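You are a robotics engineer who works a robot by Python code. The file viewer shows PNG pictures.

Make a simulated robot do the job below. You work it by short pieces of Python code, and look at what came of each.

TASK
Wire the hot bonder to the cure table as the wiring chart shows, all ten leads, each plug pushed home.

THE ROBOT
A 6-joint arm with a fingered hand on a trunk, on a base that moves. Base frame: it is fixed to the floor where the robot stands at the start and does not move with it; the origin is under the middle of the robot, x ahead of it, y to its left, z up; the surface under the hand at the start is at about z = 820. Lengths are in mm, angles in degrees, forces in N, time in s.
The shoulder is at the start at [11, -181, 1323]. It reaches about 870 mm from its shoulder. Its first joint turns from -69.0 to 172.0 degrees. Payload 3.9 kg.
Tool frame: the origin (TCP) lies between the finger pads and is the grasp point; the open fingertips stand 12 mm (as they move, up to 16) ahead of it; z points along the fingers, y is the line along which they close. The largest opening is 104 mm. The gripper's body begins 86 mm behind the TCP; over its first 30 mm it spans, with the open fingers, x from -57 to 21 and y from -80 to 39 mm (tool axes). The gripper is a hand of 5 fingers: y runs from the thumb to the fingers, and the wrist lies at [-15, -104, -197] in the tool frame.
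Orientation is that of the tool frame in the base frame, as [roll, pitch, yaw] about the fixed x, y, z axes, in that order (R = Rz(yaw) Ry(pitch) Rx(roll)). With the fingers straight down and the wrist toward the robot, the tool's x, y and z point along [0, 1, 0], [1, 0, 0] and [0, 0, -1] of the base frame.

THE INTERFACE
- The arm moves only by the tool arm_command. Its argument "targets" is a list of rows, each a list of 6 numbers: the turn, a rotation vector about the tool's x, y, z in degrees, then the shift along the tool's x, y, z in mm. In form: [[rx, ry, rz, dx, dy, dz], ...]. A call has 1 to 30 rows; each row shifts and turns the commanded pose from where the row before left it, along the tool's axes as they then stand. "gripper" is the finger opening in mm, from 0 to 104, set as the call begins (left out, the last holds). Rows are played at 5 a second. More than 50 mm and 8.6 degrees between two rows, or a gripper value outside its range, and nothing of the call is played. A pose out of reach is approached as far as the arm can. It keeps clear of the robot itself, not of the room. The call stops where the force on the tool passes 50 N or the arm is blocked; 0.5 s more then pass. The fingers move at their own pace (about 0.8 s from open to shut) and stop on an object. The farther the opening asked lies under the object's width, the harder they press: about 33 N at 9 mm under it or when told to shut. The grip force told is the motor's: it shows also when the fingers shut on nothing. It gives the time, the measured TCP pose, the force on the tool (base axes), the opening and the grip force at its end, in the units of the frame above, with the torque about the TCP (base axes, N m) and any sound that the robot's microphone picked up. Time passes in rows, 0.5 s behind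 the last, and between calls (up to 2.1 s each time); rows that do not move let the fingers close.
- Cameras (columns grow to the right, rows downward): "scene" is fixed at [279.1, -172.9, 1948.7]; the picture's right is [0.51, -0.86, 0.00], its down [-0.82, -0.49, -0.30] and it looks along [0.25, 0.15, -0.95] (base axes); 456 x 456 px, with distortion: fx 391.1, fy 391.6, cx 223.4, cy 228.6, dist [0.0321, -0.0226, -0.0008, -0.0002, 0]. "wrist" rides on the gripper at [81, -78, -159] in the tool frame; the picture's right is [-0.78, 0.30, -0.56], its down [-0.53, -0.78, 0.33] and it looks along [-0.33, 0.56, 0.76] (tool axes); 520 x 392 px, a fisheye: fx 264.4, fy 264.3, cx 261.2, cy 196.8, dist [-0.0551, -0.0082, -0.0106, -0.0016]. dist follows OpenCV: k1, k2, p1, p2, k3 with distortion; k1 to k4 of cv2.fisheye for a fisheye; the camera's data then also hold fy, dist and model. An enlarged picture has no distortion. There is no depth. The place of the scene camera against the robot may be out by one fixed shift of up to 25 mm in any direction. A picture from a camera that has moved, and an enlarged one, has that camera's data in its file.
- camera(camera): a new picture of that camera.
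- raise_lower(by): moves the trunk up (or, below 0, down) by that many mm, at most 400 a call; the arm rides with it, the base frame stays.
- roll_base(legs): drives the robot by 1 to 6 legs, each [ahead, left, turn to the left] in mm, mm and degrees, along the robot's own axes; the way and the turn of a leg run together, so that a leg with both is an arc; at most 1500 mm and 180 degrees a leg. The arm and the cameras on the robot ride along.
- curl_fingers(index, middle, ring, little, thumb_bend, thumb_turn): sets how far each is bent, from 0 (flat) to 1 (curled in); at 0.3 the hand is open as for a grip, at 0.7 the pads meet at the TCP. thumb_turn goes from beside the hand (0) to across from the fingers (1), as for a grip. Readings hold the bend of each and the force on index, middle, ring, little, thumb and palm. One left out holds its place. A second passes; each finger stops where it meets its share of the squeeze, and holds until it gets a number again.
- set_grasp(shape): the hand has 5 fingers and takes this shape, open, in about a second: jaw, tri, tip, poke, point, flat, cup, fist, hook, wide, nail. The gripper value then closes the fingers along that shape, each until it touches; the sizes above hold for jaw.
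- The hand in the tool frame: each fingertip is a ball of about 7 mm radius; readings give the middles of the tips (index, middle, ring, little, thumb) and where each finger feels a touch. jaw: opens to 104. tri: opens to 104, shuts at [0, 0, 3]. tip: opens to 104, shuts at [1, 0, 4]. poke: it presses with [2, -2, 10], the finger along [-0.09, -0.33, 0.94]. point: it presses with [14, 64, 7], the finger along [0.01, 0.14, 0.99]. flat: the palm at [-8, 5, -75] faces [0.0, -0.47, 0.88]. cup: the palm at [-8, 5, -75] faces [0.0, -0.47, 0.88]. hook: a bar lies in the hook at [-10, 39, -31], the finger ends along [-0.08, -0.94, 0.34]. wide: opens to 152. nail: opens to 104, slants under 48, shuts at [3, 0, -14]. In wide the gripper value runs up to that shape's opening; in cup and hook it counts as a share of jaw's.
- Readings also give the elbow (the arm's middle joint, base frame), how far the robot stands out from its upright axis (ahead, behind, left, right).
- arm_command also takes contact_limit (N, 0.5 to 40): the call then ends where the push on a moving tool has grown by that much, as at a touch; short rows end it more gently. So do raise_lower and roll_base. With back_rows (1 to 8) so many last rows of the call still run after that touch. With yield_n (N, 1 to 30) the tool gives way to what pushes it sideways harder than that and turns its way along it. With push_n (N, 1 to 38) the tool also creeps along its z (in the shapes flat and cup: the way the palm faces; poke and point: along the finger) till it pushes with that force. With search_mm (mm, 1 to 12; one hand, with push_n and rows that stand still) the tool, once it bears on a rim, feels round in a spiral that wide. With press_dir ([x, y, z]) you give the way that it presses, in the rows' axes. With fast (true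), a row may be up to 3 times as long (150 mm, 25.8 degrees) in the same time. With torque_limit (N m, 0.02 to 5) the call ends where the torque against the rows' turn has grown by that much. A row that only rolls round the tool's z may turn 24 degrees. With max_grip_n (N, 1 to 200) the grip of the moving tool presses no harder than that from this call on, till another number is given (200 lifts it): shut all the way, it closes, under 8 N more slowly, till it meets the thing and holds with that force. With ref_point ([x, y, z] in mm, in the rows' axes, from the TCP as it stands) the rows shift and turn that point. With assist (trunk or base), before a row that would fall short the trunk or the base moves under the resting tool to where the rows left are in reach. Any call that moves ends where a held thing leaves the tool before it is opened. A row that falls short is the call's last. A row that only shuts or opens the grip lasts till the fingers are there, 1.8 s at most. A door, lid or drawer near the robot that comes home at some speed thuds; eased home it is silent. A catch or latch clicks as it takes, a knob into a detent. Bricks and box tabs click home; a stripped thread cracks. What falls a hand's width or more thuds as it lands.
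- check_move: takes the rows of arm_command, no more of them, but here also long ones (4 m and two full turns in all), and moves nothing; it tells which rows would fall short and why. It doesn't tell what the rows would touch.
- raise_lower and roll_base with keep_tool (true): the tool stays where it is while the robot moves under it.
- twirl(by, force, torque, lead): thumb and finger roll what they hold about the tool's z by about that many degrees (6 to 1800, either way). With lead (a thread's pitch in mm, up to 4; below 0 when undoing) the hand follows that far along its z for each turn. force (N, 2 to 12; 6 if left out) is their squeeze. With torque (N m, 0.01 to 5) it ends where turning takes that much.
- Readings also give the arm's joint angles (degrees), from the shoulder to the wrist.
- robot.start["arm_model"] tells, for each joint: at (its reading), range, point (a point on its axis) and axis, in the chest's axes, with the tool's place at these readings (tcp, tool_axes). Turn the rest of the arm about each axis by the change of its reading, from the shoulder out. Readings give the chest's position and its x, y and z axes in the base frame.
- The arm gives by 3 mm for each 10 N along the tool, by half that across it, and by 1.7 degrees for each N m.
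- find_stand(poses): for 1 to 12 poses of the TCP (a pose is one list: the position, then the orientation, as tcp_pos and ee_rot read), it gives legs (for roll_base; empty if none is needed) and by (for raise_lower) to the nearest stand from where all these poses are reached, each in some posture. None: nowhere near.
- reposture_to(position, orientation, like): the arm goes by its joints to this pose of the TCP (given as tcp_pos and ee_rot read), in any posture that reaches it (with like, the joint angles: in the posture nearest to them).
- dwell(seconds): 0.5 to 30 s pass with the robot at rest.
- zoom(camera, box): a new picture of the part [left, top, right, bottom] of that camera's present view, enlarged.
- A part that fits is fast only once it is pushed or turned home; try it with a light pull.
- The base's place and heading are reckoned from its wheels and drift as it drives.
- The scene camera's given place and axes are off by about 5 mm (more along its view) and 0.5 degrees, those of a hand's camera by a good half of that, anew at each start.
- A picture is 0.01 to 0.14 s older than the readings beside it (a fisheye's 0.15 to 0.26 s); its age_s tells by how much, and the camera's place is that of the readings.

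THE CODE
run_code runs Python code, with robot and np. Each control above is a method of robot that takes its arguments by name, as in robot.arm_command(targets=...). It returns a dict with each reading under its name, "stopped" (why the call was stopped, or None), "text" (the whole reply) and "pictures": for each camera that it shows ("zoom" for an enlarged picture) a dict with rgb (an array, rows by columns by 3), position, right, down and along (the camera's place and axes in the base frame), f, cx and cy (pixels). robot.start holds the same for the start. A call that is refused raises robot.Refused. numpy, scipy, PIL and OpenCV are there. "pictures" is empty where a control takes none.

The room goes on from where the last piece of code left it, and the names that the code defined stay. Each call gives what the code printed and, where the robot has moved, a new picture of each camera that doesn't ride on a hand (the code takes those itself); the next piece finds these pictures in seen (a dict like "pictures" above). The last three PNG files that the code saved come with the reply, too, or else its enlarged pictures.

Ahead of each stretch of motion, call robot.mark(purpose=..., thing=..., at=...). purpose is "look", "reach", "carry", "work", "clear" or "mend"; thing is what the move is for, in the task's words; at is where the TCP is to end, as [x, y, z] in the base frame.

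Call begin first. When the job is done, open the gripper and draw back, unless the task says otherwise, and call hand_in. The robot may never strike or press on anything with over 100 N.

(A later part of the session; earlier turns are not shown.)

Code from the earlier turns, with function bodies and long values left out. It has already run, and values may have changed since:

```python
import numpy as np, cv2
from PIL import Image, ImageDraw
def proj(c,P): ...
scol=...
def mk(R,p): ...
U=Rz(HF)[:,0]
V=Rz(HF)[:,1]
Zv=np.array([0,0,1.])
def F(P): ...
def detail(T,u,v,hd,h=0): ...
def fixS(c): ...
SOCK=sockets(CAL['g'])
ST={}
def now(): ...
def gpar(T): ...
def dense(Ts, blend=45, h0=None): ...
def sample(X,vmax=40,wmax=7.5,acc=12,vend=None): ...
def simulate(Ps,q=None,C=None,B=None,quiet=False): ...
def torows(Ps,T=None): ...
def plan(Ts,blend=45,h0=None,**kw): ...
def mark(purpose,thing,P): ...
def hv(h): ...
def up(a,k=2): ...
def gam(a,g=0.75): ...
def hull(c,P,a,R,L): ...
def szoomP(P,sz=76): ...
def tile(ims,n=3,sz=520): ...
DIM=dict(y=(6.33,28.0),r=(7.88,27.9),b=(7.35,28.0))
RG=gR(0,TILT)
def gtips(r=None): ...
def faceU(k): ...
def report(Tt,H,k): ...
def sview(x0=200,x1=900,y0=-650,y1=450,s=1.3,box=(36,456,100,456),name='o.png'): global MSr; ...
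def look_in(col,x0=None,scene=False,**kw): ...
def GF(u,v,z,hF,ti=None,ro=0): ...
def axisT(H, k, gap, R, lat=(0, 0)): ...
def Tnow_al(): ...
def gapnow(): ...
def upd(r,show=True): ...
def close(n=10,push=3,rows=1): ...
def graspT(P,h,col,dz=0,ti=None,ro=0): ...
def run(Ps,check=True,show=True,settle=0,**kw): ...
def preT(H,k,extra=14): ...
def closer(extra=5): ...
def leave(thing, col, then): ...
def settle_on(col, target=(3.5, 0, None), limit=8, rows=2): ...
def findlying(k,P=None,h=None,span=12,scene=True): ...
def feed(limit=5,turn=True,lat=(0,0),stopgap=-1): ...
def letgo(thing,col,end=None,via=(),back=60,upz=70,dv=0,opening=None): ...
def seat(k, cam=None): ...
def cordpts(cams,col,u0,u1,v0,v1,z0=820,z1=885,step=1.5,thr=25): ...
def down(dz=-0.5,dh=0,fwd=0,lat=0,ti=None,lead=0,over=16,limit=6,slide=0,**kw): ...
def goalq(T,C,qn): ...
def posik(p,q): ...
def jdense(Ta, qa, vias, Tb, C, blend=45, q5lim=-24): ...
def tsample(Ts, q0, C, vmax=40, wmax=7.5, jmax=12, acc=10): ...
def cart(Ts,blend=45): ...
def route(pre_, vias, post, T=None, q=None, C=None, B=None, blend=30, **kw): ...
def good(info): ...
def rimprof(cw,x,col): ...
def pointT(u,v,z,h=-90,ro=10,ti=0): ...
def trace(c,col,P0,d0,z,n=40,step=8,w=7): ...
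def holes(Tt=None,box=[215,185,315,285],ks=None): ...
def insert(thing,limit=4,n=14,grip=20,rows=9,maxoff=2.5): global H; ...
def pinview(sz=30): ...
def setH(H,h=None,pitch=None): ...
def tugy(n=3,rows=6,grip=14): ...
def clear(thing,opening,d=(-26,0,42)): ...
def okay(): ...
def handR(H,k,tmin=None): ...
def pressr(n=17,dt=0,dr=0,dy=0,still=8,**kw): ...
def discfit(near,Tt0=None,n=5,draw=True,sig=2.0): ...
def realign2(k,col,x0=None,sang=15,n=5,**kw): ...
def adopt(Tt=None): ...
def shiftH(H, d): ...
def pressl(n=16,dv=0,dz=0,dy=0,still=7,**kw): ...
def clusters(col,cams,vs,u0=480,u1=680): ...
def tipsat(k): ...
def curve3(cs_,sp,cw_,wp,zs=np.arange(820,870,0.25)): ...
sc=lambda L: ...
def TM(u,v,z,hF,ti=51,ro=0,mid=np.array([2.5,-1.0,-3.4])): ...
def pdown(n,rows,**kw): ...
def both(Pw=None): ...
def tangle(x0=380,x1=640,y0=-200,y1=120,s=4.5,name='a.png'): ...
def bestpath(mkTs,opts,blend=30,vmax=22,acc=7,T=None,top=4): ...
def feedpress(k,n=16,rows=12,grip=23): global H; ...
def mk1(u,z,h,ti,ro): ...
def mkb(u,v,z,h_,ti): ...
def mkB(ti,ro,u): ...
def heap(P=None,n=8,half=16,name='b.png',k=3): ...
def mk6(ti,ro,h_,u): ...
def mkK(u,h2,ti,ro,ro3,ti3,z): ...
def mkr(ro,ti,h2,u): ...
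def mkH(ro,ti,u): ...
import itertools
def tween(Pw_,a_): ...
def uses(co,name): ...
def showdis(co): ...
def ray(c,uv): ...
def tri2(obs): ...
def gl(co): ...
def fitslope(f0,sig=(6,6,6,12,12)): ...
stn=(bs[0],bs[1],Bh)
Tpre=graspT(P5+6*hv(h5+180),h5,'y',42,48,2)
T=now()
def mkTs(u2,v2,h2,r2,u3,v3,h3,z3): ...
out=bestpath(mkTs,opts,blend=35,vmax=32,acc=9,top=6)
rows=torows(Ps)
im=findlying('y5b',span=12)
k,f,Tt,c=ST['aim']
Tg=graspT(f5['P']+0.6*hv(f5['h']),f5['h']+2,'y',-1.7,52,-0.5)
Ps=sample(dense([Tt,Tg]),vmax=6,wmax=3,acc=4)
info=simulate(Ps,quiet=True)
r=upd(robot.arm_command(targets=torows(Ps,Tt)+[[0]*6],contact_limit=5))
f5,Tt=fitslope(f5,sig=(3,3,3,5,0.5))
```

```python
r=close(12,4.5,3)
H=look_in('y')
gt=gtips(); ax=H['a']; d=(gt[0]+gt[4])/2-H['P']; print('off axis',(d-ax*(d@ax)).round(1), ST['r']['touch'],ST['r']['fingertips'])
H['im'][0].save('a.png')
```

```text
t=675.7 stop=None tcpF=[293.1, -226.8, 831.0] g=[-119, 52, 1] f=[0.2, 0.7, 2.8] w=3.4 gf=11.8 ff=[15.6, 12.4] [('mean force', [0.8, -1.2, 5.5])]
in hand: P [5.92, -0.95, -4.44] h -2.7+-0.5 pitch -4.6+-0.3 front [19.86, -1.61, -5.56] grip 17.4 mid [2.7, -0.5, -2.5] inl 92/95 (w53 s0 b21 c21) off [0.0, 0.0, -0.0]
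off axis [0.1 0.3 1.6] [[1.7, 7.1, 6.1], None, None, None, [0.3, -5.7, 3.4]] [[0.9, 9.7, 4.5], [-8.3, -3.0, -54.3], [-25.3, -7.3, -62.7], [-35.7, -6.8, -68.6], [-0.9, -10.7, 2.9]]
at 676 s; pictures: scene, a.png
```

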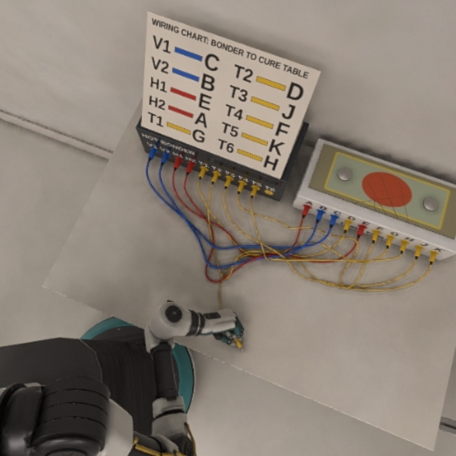

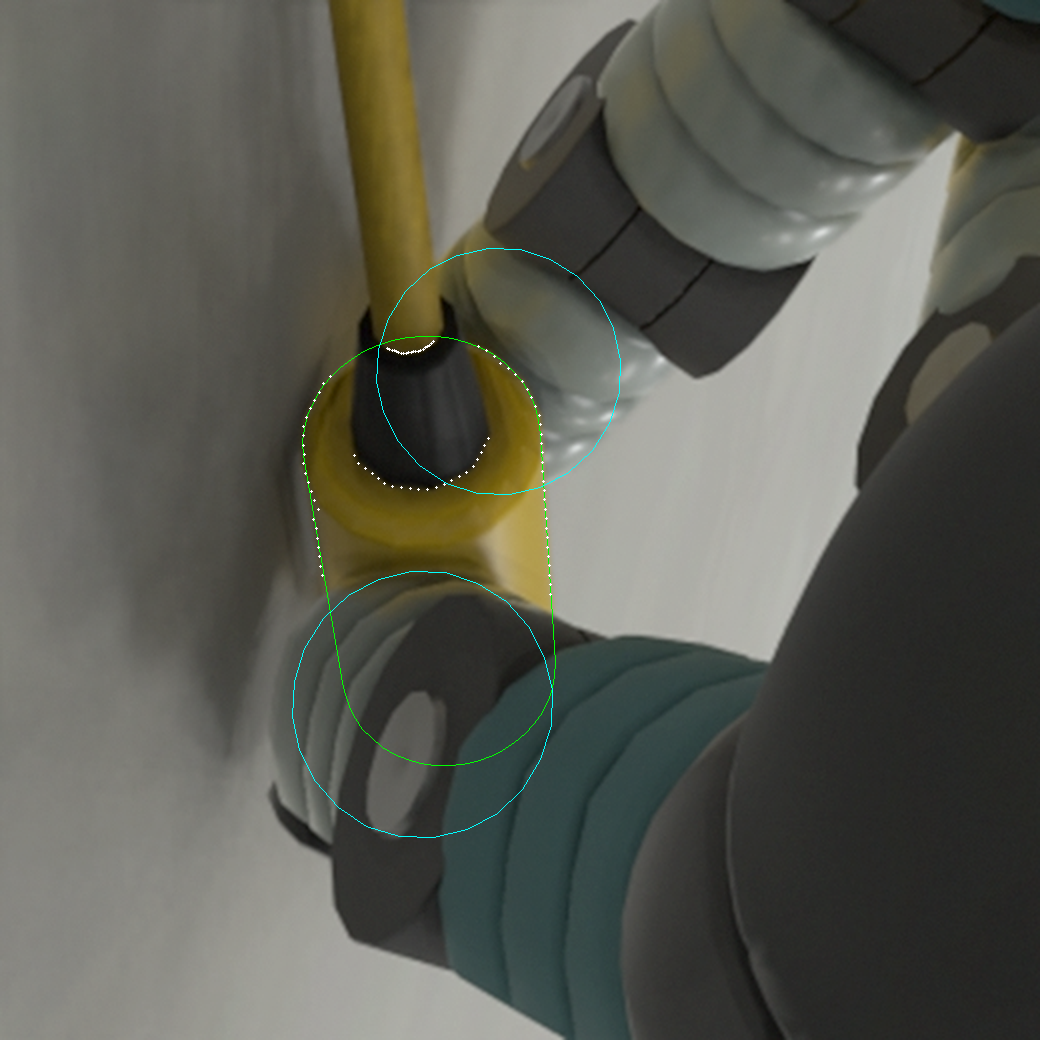

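```python
T=now()
def mkTs(u1,v1,h1,u2,v2,h2,h3,r3,ro):
    ST['roll']=ro; Tp=preT(H,'T6',11)
    return [mk(T[:3,:3],T[:3,3]+22*Zv+3*U),GF(u1,v1,890,h1,49,-5),GF(u2,v2,915,h2,46,-20),GF(645,-175,900,h3,46,r3),mk(Tp[:3,:3],Tp[:3,3]-6*U+10*Zv),Tp]
opts=list(itertools.product([420],[-195,-220],[-115],[550],[-205],[-72,-62],[-14,-8],[-24,-28],[-10,-14]))
out=bestpath(mkTs,opts,blend=30,vmax=26,acc=6,top=0)
for s,o,Ps,i in out[:8]: print(o,len(Ps),'dq %.0f q5 %.0f col %.0f bx %.0f tb %.0f'%(i['dq'],i['q5'],i['col'],i['bx'],i['tb']),i['jm'].round(),i['q'].round())
for ro in (-6,-10,-14):
    ST['roll']=ro; print(ro,detail(axisT(H,'T6',0,handR(H,'T6'),(0,0)),*stn),gpar(preT(H,'T6',11)))
```

```text
(420, -220, -115, 550, -205, -62, -8, -28, -14) 28 dq 16 q5 32 col 56 bx 72 tb 22 [33. 39. 35. 73. 12. 49.] [   1.   55.   71.   91.  -37. -123.]
(420, -195, -115, 550, -205, -62, -8, -28, -14) 28 dq 16 q5 32 col 56 bx 72 tb 22 [33. 39. 36. 73. 11. 49.] [   1.   55.   71.   91.  -37. -123.]
(420, -220, -115, 550, -205, -72, -8, -28, -14) 28 dq 16 q5 32 col 56 bx 72 tb 22 [33. 39. 35. 73. 12. 49.] [   1.   55.   71.   91.  -37. -123.]
(420, -195, -115, 550, -205, -72, -8, -28, -14) 28 dq 16 q5 32 col 56 bx 72 tb 22 [33. 39. 36. 73. 11. 49.] [   1.   55.   71.   91.  -37. -123.]
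(420, -195, -115, 550, -205, -62, -14, -28, -14) 28 dq 16 q5 32 col 56 bx 72 tb 22 [33. 39. 36. 73. 11. 49.] [   1.   55.   71.   91.  -37. -123.]
(420, -220, -115, 550, -205, -72, -14, -28, -14) 28 dq 16 q5 32 col 56 bx 72 tb 22 [33. 39. 35. 73. 12. 49.] [   1.   55.   71.   91.  -37. -123.]
(420, -195, -115, 550, -205, -72, -14, -28, -14) 28 dq 16 q5 32 col 56 bx 72 tb 22 [33. 39. 36. 73. 11. 49.] [   1.   55.   71.   91.  -37. -123.]
(420, -220, -115, 550, -205, -62, -14, -28, -14) 27 dq 16 q5 32 col 56 bx 72 tb 22 [33. 39. 36. 73. 12. 49.] [   1.   55.   71.   91.  -37. -123.]
-6 m 22 q [12, 53, 54, 104, -46, -139] col 180 tb 119 bx 48 [12.9 51.3 -6. ]
-10 m 22 q [10, 52, 59, 97, -43, -133] col 179 tb 126 bx 48 [ 12.9  51.1 -10. ]
-14 m 22 q [8, 52, 63, 89, -42, -128] col 177 tb 131 bx 49 [ 13.   50.9 -14. ]
at 676 s; pictures: none, as the robot has not moved
```

```python
Ts=mkTs(420,-205,-115,550,-205,-66,-10,-28,-12)
Ps,info=plan(Ts,blend=30,vmax=26,acc=6); assert good(info) and info['dq']<22, info
mark('carry','yellow lead from H, to T6',Ts[-1][:3,3])
r=run(Ps,settle=1)
if not r['stopped']:
    H=realign2('T6','y',x0=H['x'][:5])
    gt=gtips(); ax=H['a']; d=(gt[0]+gt[4])/2-H['P']; print('off axis',(d-ax*(d@ax)).round(1))
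    tile([H['im'][0],pinview(),holes()],3,620).save('a.png')
sview()
```

```text
sim n=28 err 0.0 dq 17 col 56 tb 22 bx 72 |q5| 32 jm [33, 39, 36, 68, 12, 46] end [1, 55, 69, 95, -38, -126]
t=682.4 stop=None tcpF=[680.6, -167.8, 868.0] g=[4, 51, -12] f=[-0.5, 0.6, 0.0] w=4.0 gf=5.6 ff=[6.4, 6.2] 
discfit [('T6', 10), ('T5', 23), ('A', 53)] inl 78 86 x [-0.62, 0.57, 0.8, 0.13, 0.09, -0.04] tcp shift [0.76, 0.26, -0.48]
in hand: P [4.3, -1.56, -5.25] h -2.3+-0.4 pitch -5.3+-0.3 front [18.23, -2.12, -6.55] grip 16.4 mid [2.1, -1.4, -3.4] inl 94/103 (w61 s0 b21 c21) off [-0.0, -0.0, -0.0]
T6 shoulder [-23.42, -3.79, -3.05] tip [-11.43, -3.49, -3.26] yaw 1.4 pitch -1.0
off axis [0.2 0.1 1.6]
at 682 s; pictures: scene, a.png, o.png
```

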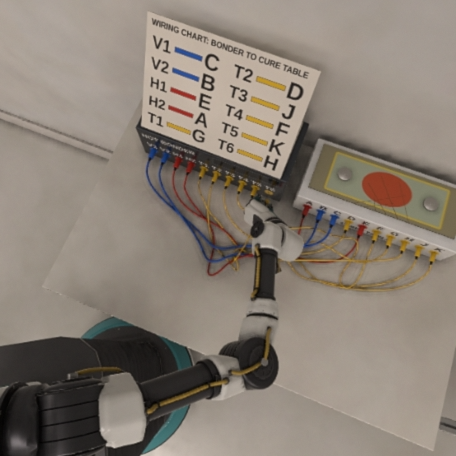

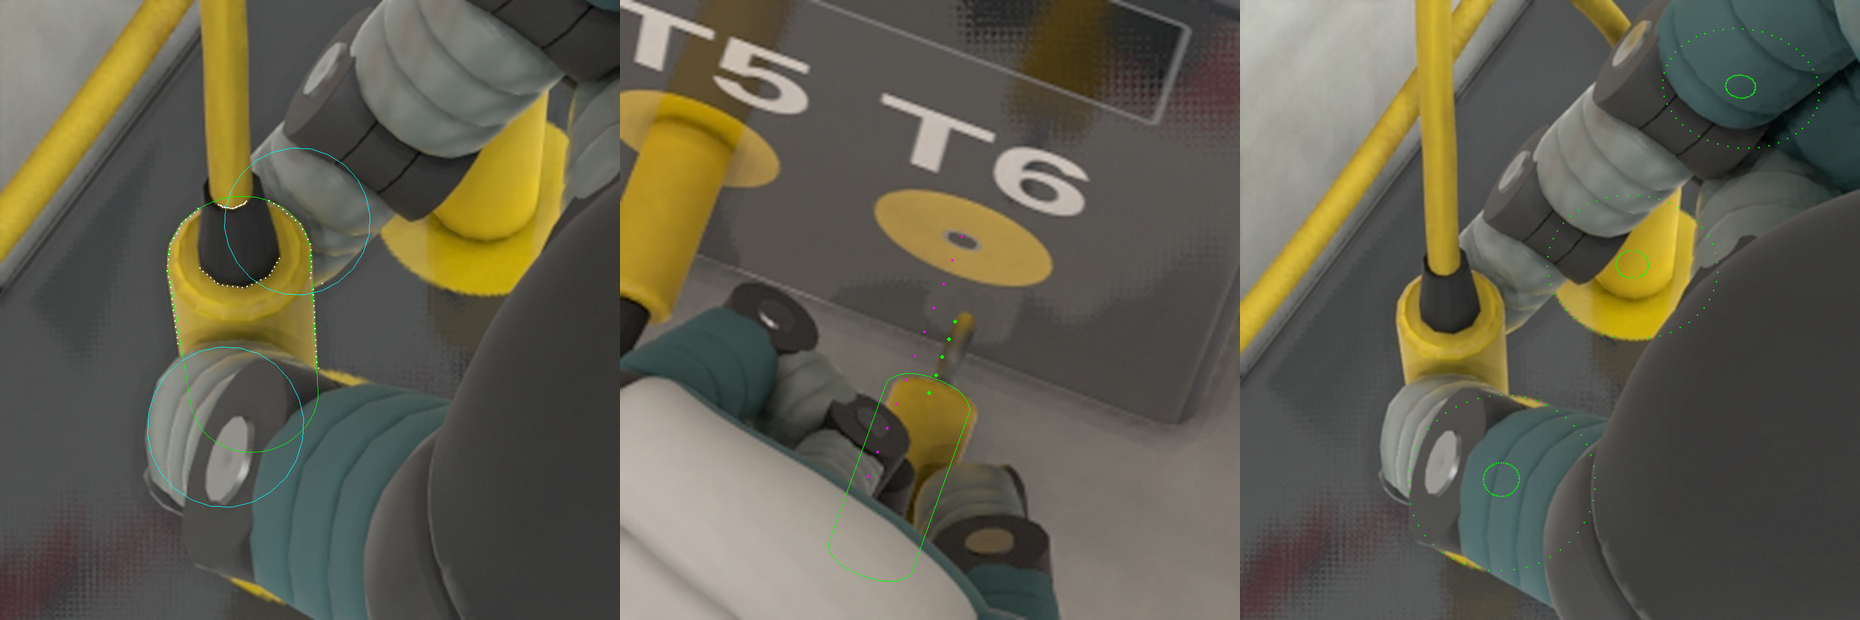

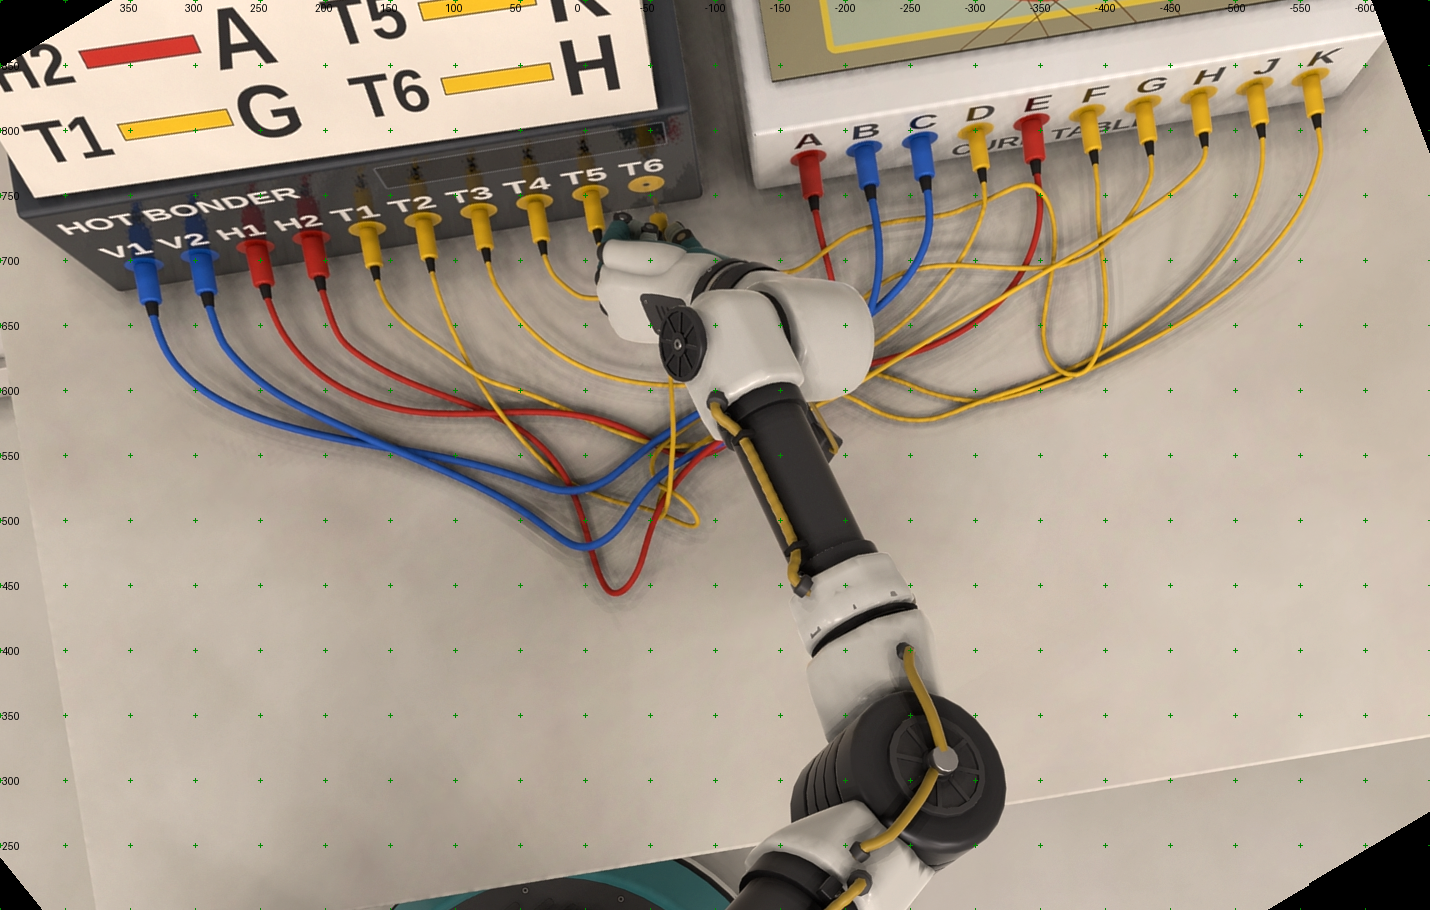

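```python
mark('work','yellow plug into T6',axisT(H,'T6',0,handR(H,'T6'),(0,0))[:3,3])
r=closer(4.5)
H=realign2('T6','y',x0=H['x'][:5],n=7)
gt=gtips(); ax=H['a']; d=(gt[0]+gt[4])/2-H['P']; print('off axis',(d-ax*(d@ax)).round(1))
tile([H['im'][0],holes()],2,700).save('b.png'); pinview(22).save('a.png')
```

```text
t=683.3 stop=None tcpF=[688.3, -163.9, 869.6] g=[3, 52, -12] f=[-0.5, -0.2, 0.6] w=4.0 gf=5.2 ff=[6.2, 6.3] [('mean force', [-0.3, 0.1, 0.1])]
discfit [('T6', 24), ('T5', 38), ('A', 53), ('T3', 7), ('T1', 31)] inl 148 153 x [-1.75, 3.13, 1.9, 0.48, 0.24, -0.22] tcp shift [2.65, -0.23, -0.86]
in hand: P [4.36, -1.7, -5.2] h -3.0+-0.4 pitch -5.0+-0.3 front [18.28, -2.44, -6.42] grip 16.4 mid [2.1, -1.4, -3.4] inl 96/101 (w59 s0 b21 c21) off [-0.0, -0.0, -0.0]
T6 shoulder [-17.39, -0.97, -0.08] tip [-5.39, -0.83, -0.01] yaw 0.7 pitch 0.3
off axis [0.2 0.2 1.6]
at 683 s; pictures: scene, b.png, a.png
```

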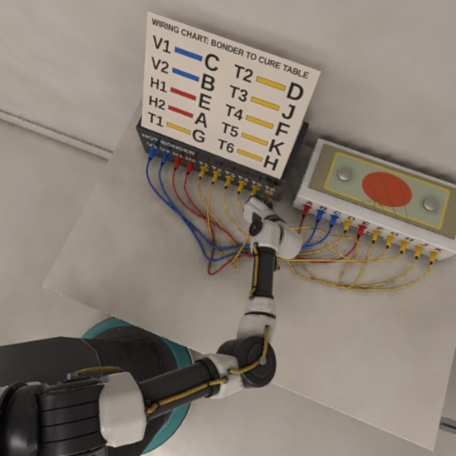

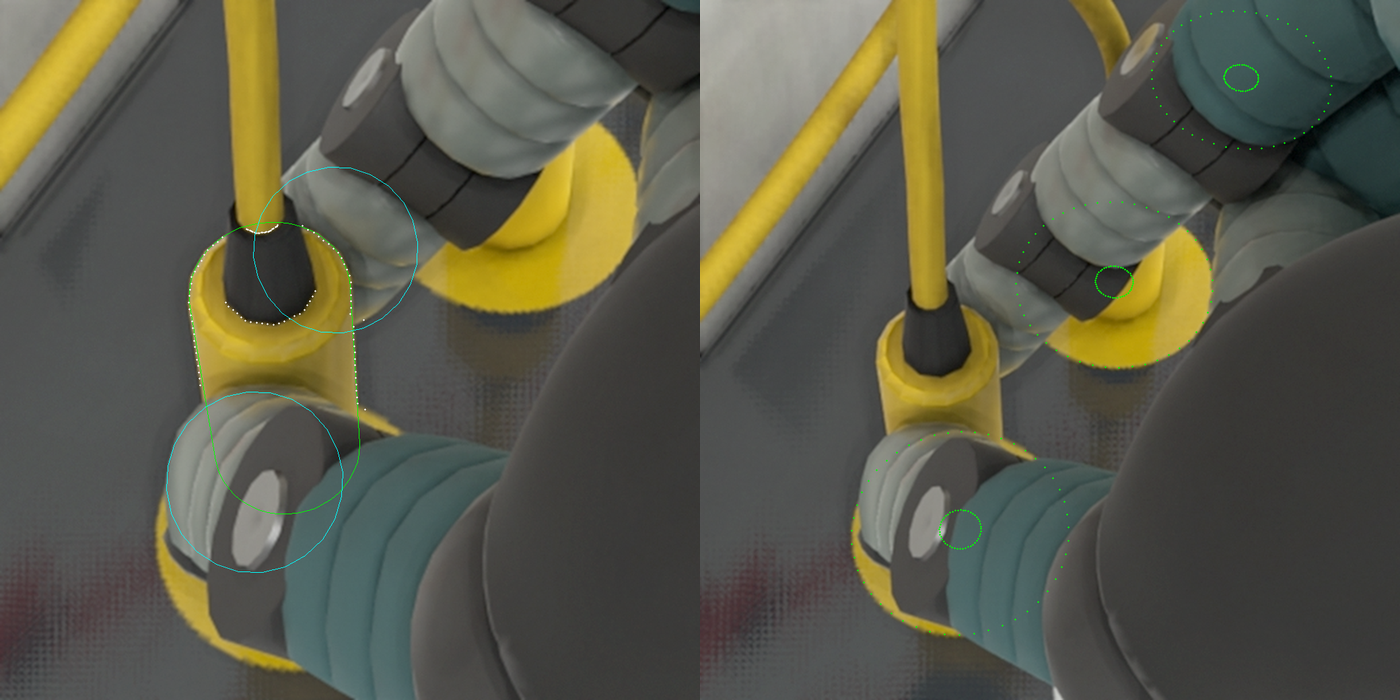

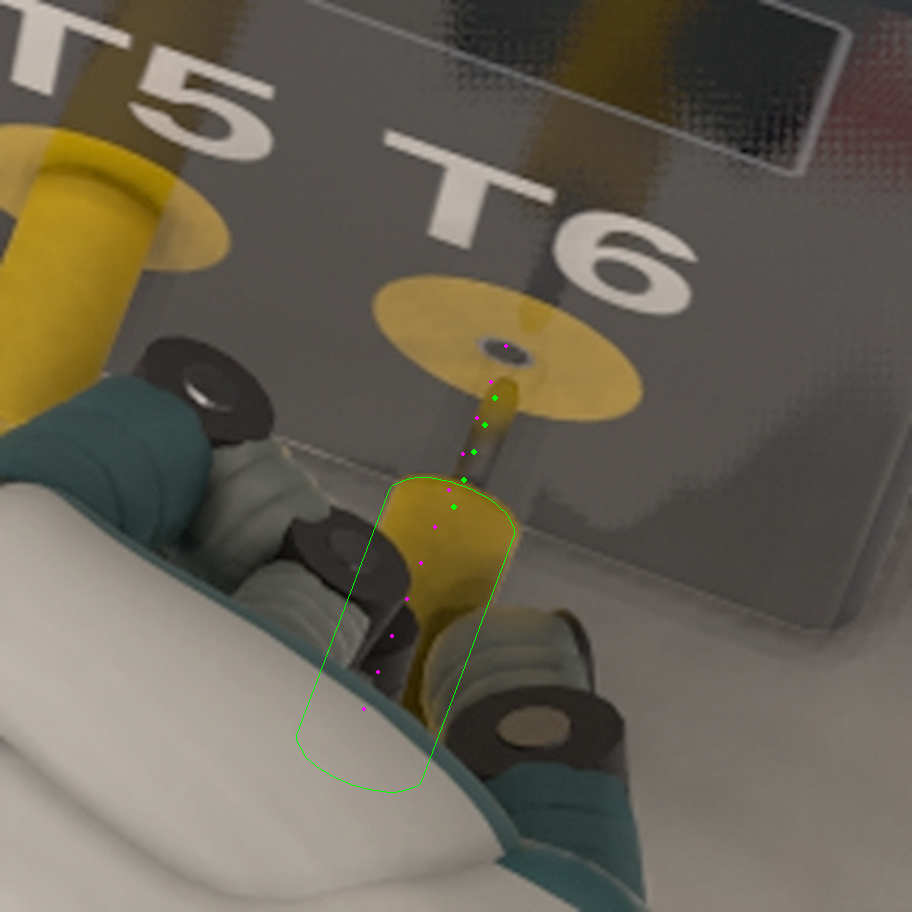

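```python
k_,H0,Tt,r0=ST['al']; Gm=Tt@mk(RG.T,np.zeros(3))
H=dict(H); e_=Gm[:3,:3].T@(-0.5*V-0.45*Zv+0.3*U); H['P']=H['P']+e_; H['front']=H['front']+e_; x_=H['x'].copy(); x_[:3]=H['P']; H['x']=x_
ST['al']=(k_,H,Tt,r0); report(Tt,H,k_)
feedpress('T6',n=18,rows=13,grip=25)
print(ST['r']['text'][-160:])
```

```text
T6 shoulder [-17.09, -1.47, -0.53] tip [-5.09, -1.33, -0.46] yaw 0.7 pitch 0.3
t=685.1 stop=stopped in row 6: the force on the tool changed by as much as was asked; th tcpF=[696.0, -162.1, 869.2] g=[4, 51, -12] f=[1.4, -0.3, 1.1] w=3.4 gf=10.4 ff=[9.9, 10.7] 
gap by the hand 9.4  pinch off axis 0.1 -1.0
discfit [('T6', 25), ('T5', 34), ('A', 53), ('T3', 14)] inl 108 126 x [-1.14, 1.97, 1.85, 0.39, 0.09, -0.19] tcp shift [2.04, 0.33, -1.05]
in hand: P [3.45, -2.43, -5.37] h -4.9+-0.4 pitch -2.7+-0.4 front [17.39, -3.61, -6.04] grip 16.3 mid [1.2, -1.8, -4.2] inl 92/95 (w53 s0 b21 c21) off [-0.0, -0.0, 0.0]
T6 shoulder [-8.57, -0.74, -0.03] tip [3.42, -0.81, 0.54] yaw -0.4 pitch 2.7
t=687.8 stop=None tcpF=[701.9, -162.0, 868.7] g=[4, 51, -12] f=[-17.2, 0.2, 4.9] w=3.0 gf=25.3 ff=[27.3, 29.0] [('mean force', [-14.4, 0.2, 2.9])]
gap by the hand 2.7  pinch off axis -0.5 -1.3
, 294.0, 667.0]
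chest position: [-46.1, 88.5, 1322.6]
chest axes: [[0.7875, 0.6164, -0.0006], [-0.6163, 0.7875, 0.0022], [0.0019, -0.0014, 1.0]]
stops so far: 1
at 688 s; pictures: scene, a.png
```

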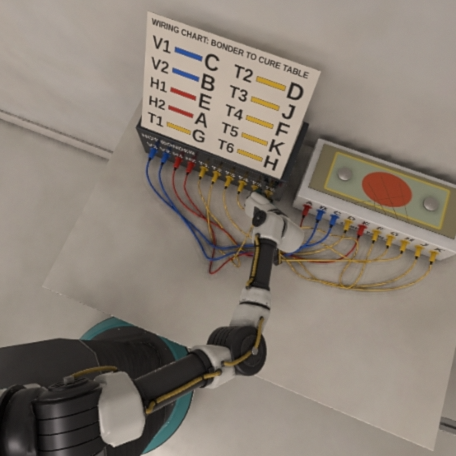

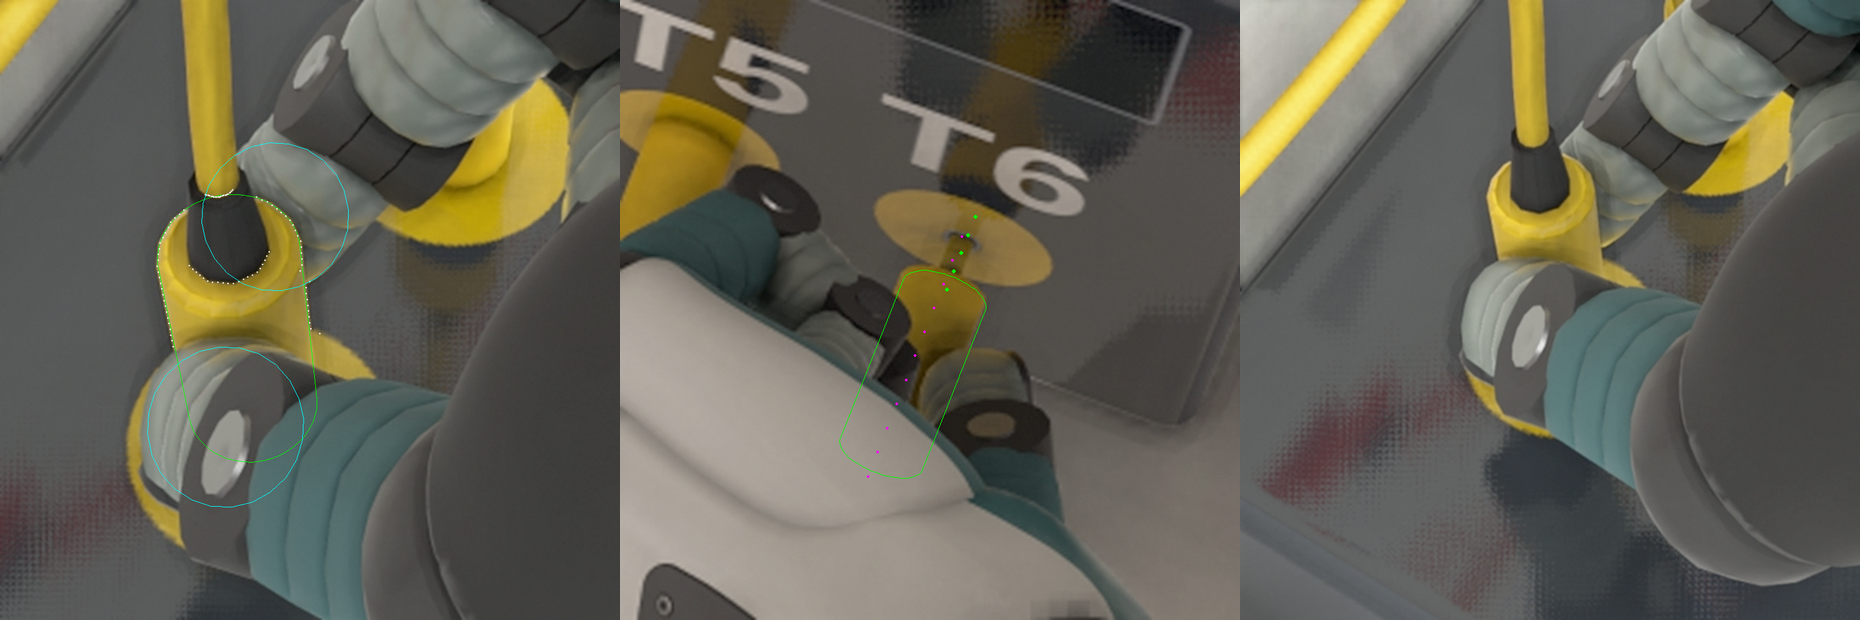

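```python
H=realign2('T6','y',x0=H['x'][:5],n=7)
r=ST['r']; print(np.round(F(r['moment']),2),r['fingertips'],r['finger forces'])
Tn=Tnow_al()
for t_ in r['fingertips']: print(F((Tn@np.r_[t_,1])[:3]))
tile([H['im'][0],pinview(22)],2,800).save('a.png')
```

```text
discfit [('T6', 19), ('T5', 25), ('T4', 7), ('A', 53), ('T3', 14), ('T2', 16), ('T1', 31)] inl 144 165 x [-1.35, 2.44, 1.75, 0.42, 0.19, -0.21] tcp shift [2.19, 0.14, -0.82]
in hand: P [1.89, -1.18, -5.36] h -7.2+-0.4 pitch -1.9+-0.4 front [15.77, -2.92, -5.81] grip 14.8 mid [1.1, -1.0, -4.3] inl 88/92 (w50 s0 b21 c21) off [0.0, 0.0, 0.0]
T6 shoulder [-5.62, 0.52, -0.79] tip [6.35, 0.09, -0.07] yaw -2.0 pitch 3.4
[-0.   0.1  0.1] [[1.4, 8.6, 4.8], [-8.7, -1.8, -58.8], [-25.2, -4.6, -65.8], [-37.4, -5.6, -70.0], [3.4, -10.5, 2.8]] [27.3, 0.0, 0.0, 0.1, 29.0, 0.1]
[ 706.  -154.2  862.7]
[ 663.2 -158.   911.8]
[ 668.1 -156.8  929.2]
[ 672.4 -154.9  941.2]
[ 704.8 -173.1  866.4]
at 688 s; pictures: a.png
```

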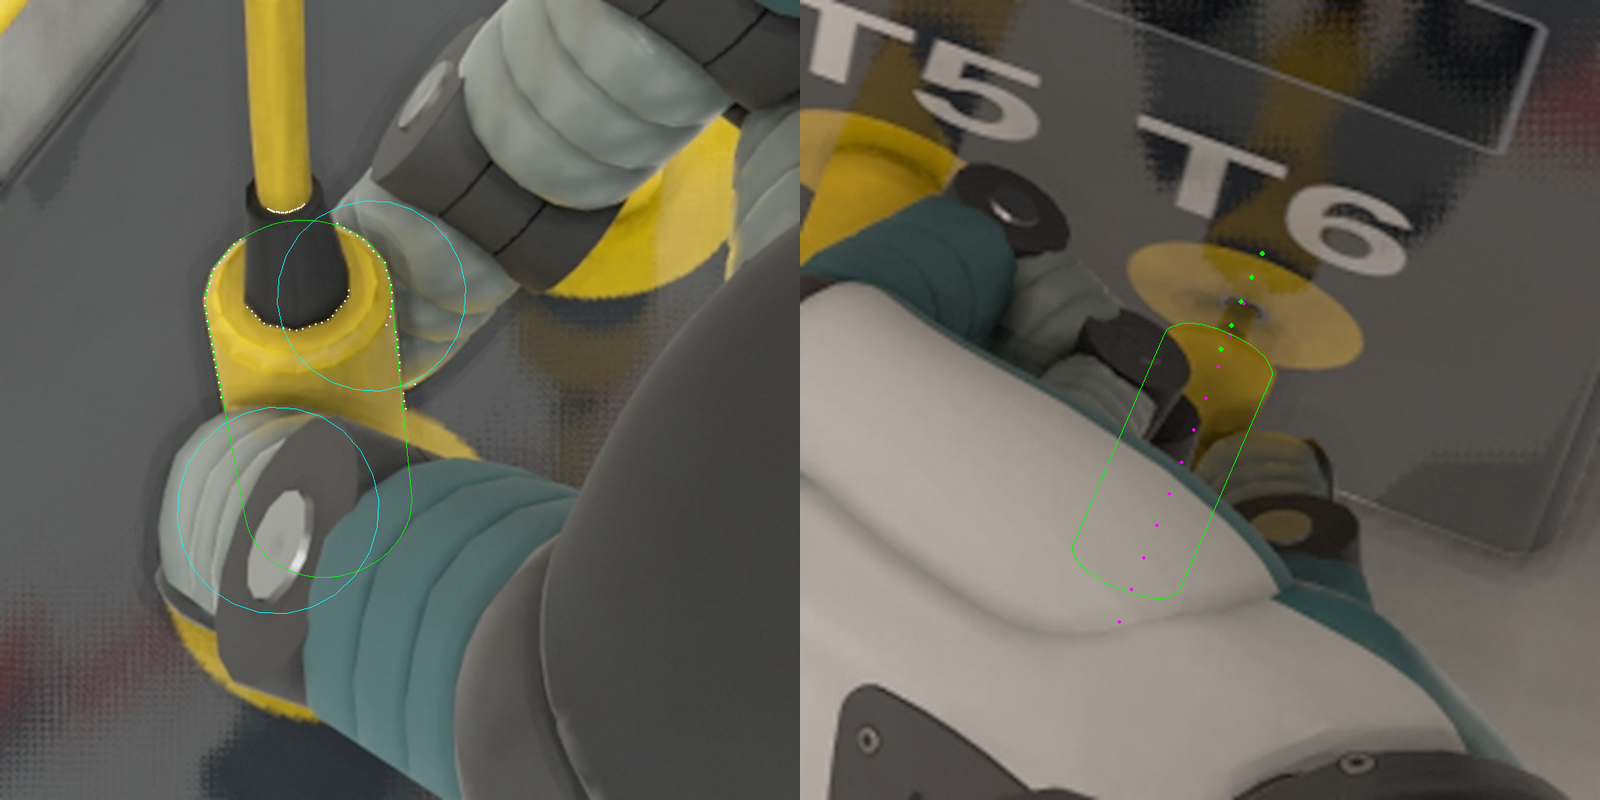

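```python
r=pressl(n=18,dv=-0.6,dz=2.2,dy=2.5,still=8,max_grip_n=25)
print(r['text'][-60:])
H=realign2('T6','y',x0=H['x'][:5],n=7)
tile([H['im'][0],pinview(22)],2,800).save('a.png')
```

```text
t=690.0 stop=None tcpF=[708.2, -162.6, 869.0] g=[7, 51, -12] f=[-17.2, 1.4, 1.8] w=3.0 gf=25.1 ff=[27.6, 28.0] [('mean force', [-14.0, 0.8, 1.6]), ('heard', 'snap')]
gap by the hand -0.8  pinch off axis 0.6 -1.3
moment [-0.02, 0.1, 0.01] [[0.8, 5.3, 3.3], None, None, None, [4.1, -5.5, 2.9]]
0.0024], [0.0022, -0.0013, 1.0]]
heard: snap
stops so far: 1
discfit [('T6', 27), ('T5', 18), ('T4', 12), ('A', 52), ('T3', 9), ('T2', 15), ('T1', 31)] inl 155 164 x [-1.36, 1.54, 1.84, 0.45, 0.2, -0.2] tcp shift [1.6, 0.93, -1.19]
in hand: P [1.33, -1.16, -5.71] h -8.4+-0.5 pitch -4.4+-0.4 front [15.14, -3.19, -6.77] grip 14.3 mid [1.1, -1.0, -4.3] inl 87/88 (w46 s0 b21 c21) off [0.0, 0.0, 0.0]
T6 shoulder [-0.35, -0.0, -0.2] tip [11.64, -0.29, 0.04] yaw -1.4 pitch 1.1
at 690 s; pictures: scene, a.png
```

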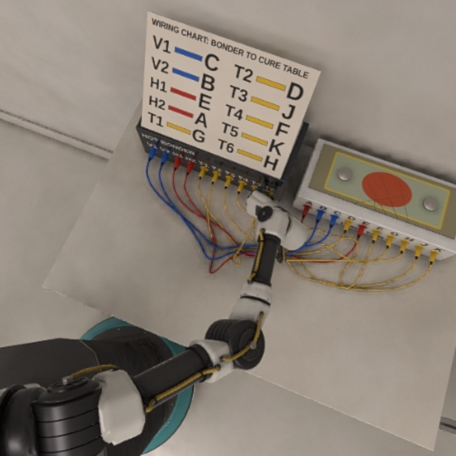

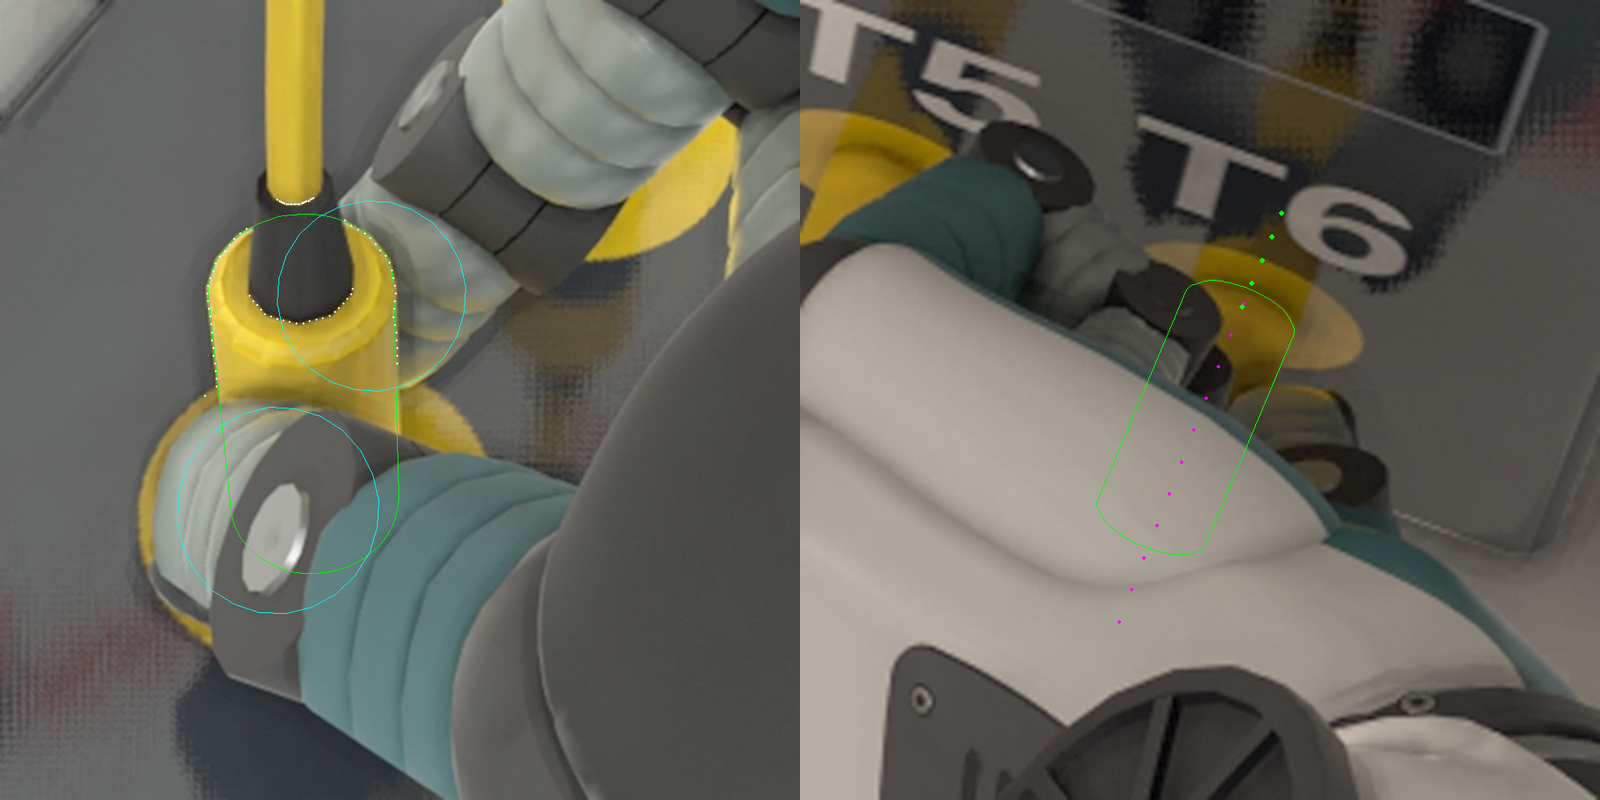

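```python
r=tugy(n=2.2)
H=realign2('T6','y',x0=H['x'][:5],n=7)
def seatpic(k,sz=12,out=380):
    c=fixS(szoomP(SOCK[k]-16*U,sz)); im=up(gam(c['rgb']),2); d=ImageDraw.Draw(im); R,L=DIM[scol[k]]; u=faceU(k)
    v_=(hull(c,SOCK[k]-u*L/2,u,R,L)[0]+0.5)*2-0.5; d.line([tuple(x) for x in np.vstack([v_,v_[:1]])],fill=(0,255,0),width=2)
    im=im.resize((out,out)); ImageDraw.Draw(im).text((5,5),k,fill=(255,0,255)); return im
tile([seatpic(k) for k in ['V1','V2','H1','H2','T1','T2','T3','T4']],4,460).save('a.png')
tile([seatpic(k) for k in 'ABCDEFGHJK'],5,380).save('b.png')
```

```text
t=691.7 stop=None tcpF=[703.9, -162.2, 870.8] g=[6, 51, -12] f=[3.9, -0.5, -2.5] w=3.4 gf=14.3 ff=[14.0, 13.8] [('mean force', [0.5, -0.5, -0.2])]
gap by the hand 4.6  pinch off axis 0.7 1.3
discfit [('T6', 38), ('T5', 23), ('T4', 10), ('A', 52), ('T3', 9), ('T2', 11), ('T1', 31)] inl 164 174 x [-1.41, 3.42, 0.75, 0.39, 0.22, -0.1] tcp shift [2.15, -1.08, -0.06]
in hand: P [4.13, -2.53, -5.61] h -7.7+-0.5 pitch -7.3+-0.4 front [17.89, -4.4, -7.4] grip 16.1 mid [2.4, -1.6, -3.6] inl 79/85 (w43 s0 b21 c21) off [-0.0, -0.0, 0.0]
T6 shoulder [-0.77, -1.15, 0.59] tip [11.23, -1.49, 0.34] yaw -1.6 pitch -1.2
at 692 s; pictures: scene, a.png, b.png
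```

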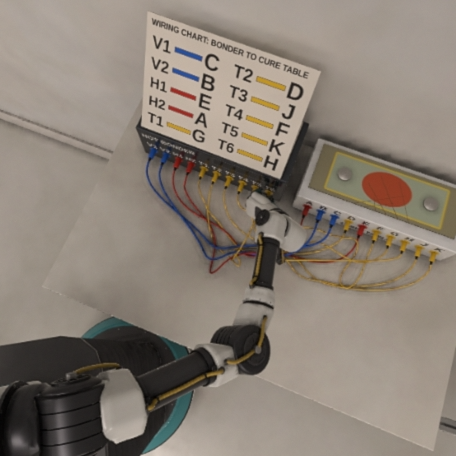

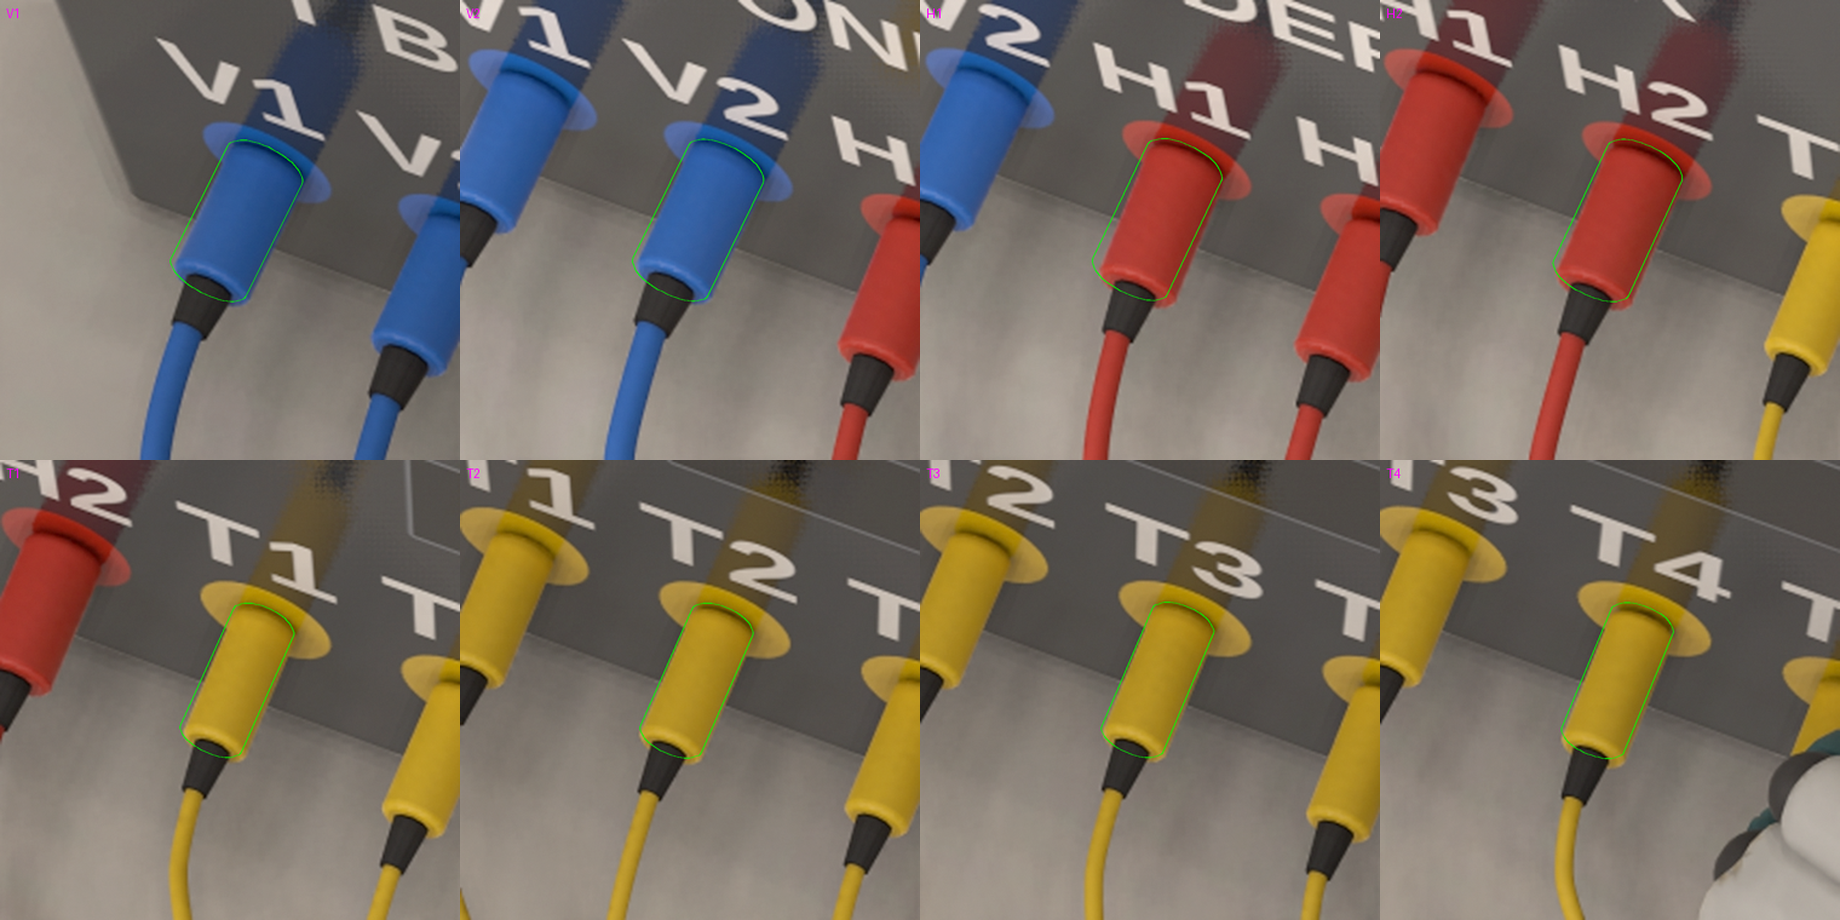

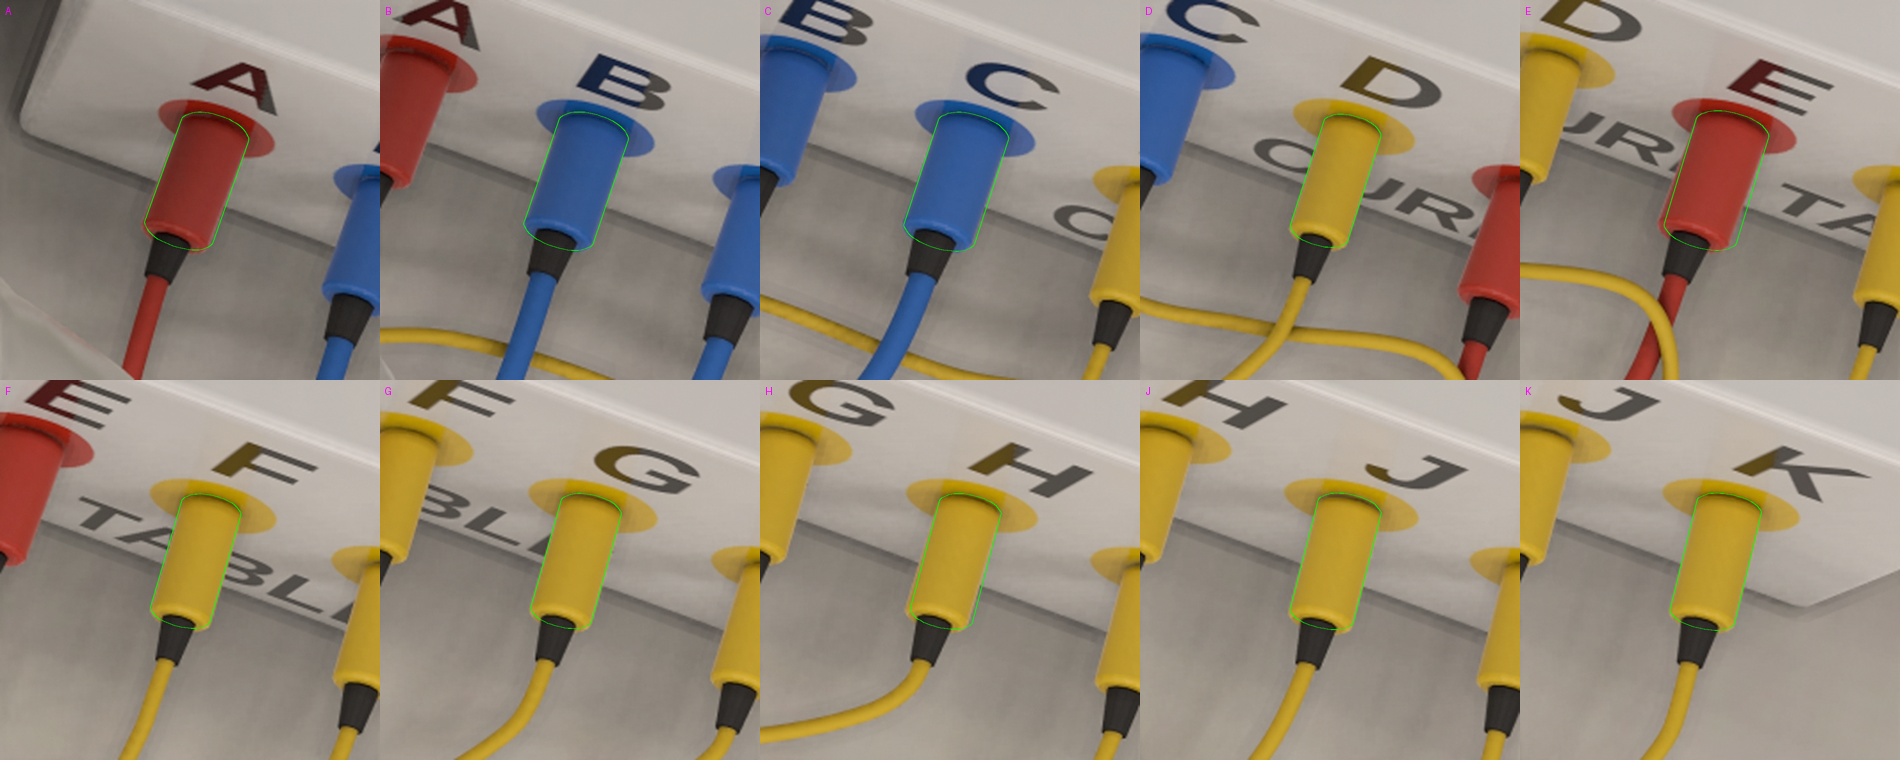

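```python
from scipy.ndimage import map_coordinates
def gapof(k):
    col=scol[k]; R,L=DIM[col]; u=faceU(k); vv=np.cross(Zv,u)
    c=fixS(szoomP(SOCK[k]-20*U,12)); rgb=c['rgb'].astype(float)
    # find the boot (dark) in the plane through the axis, and take its near (cord side) and far (plug side) ends
    s=np.arange(22,50,0.05); l=np.arange(-6,6.01,0.1)
    Pp=SOCK[k]-s[:,None,None]*u+l[None,:,None]*vv; q=proj(c,Pp.reshape(-1,3))
    g_=np.stack([map_coordinates(rgb[...,i],[q[:,1],q[:,0]],order=1) for i in range(3)],-1).reshape(len(s),len(l),3)
    dark=(g_.max(-1)<75)
    w=dark.sum(1)*0.1; idx=np.where(w>2.5)[0]
    cen=(dark*s[:,None]).sum()/dark.sum(); lat=(dark*l[None]).sum()/dark.sum()
    return s[idx[0]],s[idx[-1]],cen,lat
for k in ['V1','V2','B','C','H1','H2','A','E','T1','T2','T3','T4','D','F','G','H','J','K']:
    print(k,scol[k],np.round(gapof(k),1))
```

```text
V1 b [27.1 39.1 32.9 -1.2]
V2 b [26.8 38.5 32.5 -1. ]
B b [26.7 38.4 32.4  0.3]
C b [26.7 38.3 32.4  0.7]
H1 r [28.1 39.3 33.5 -2.2]
H2 r [28.5 39.9 34.  -1.5]
A r [27.9 39.9 33.7  1.1]
E r [27.7 39.2 33.9  2. ]
T1 y [27.7 38.7 33.  -1.2]
T2 y [28.2 39.2 33.6 -0.5]
T3 y [27.7 38.6 33.  -0.7]
T4 y [28.9 39.9 34.3 -0.9]
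D y [27.7 38.8 33.1  0.1]
F y [27.6 38.6 33.  -0.1]
G y [27.7 38.7 33.   0.2]
H y [27.9 38.9 33.2  1.2]
J y [28.1 39.1 33.4  0.2]
K y [27.6 38.5 32.9  0.2]
at 692 s; pictures: 3102_zoom.png, 3103_zoom.png, 3104_zoom.png
```

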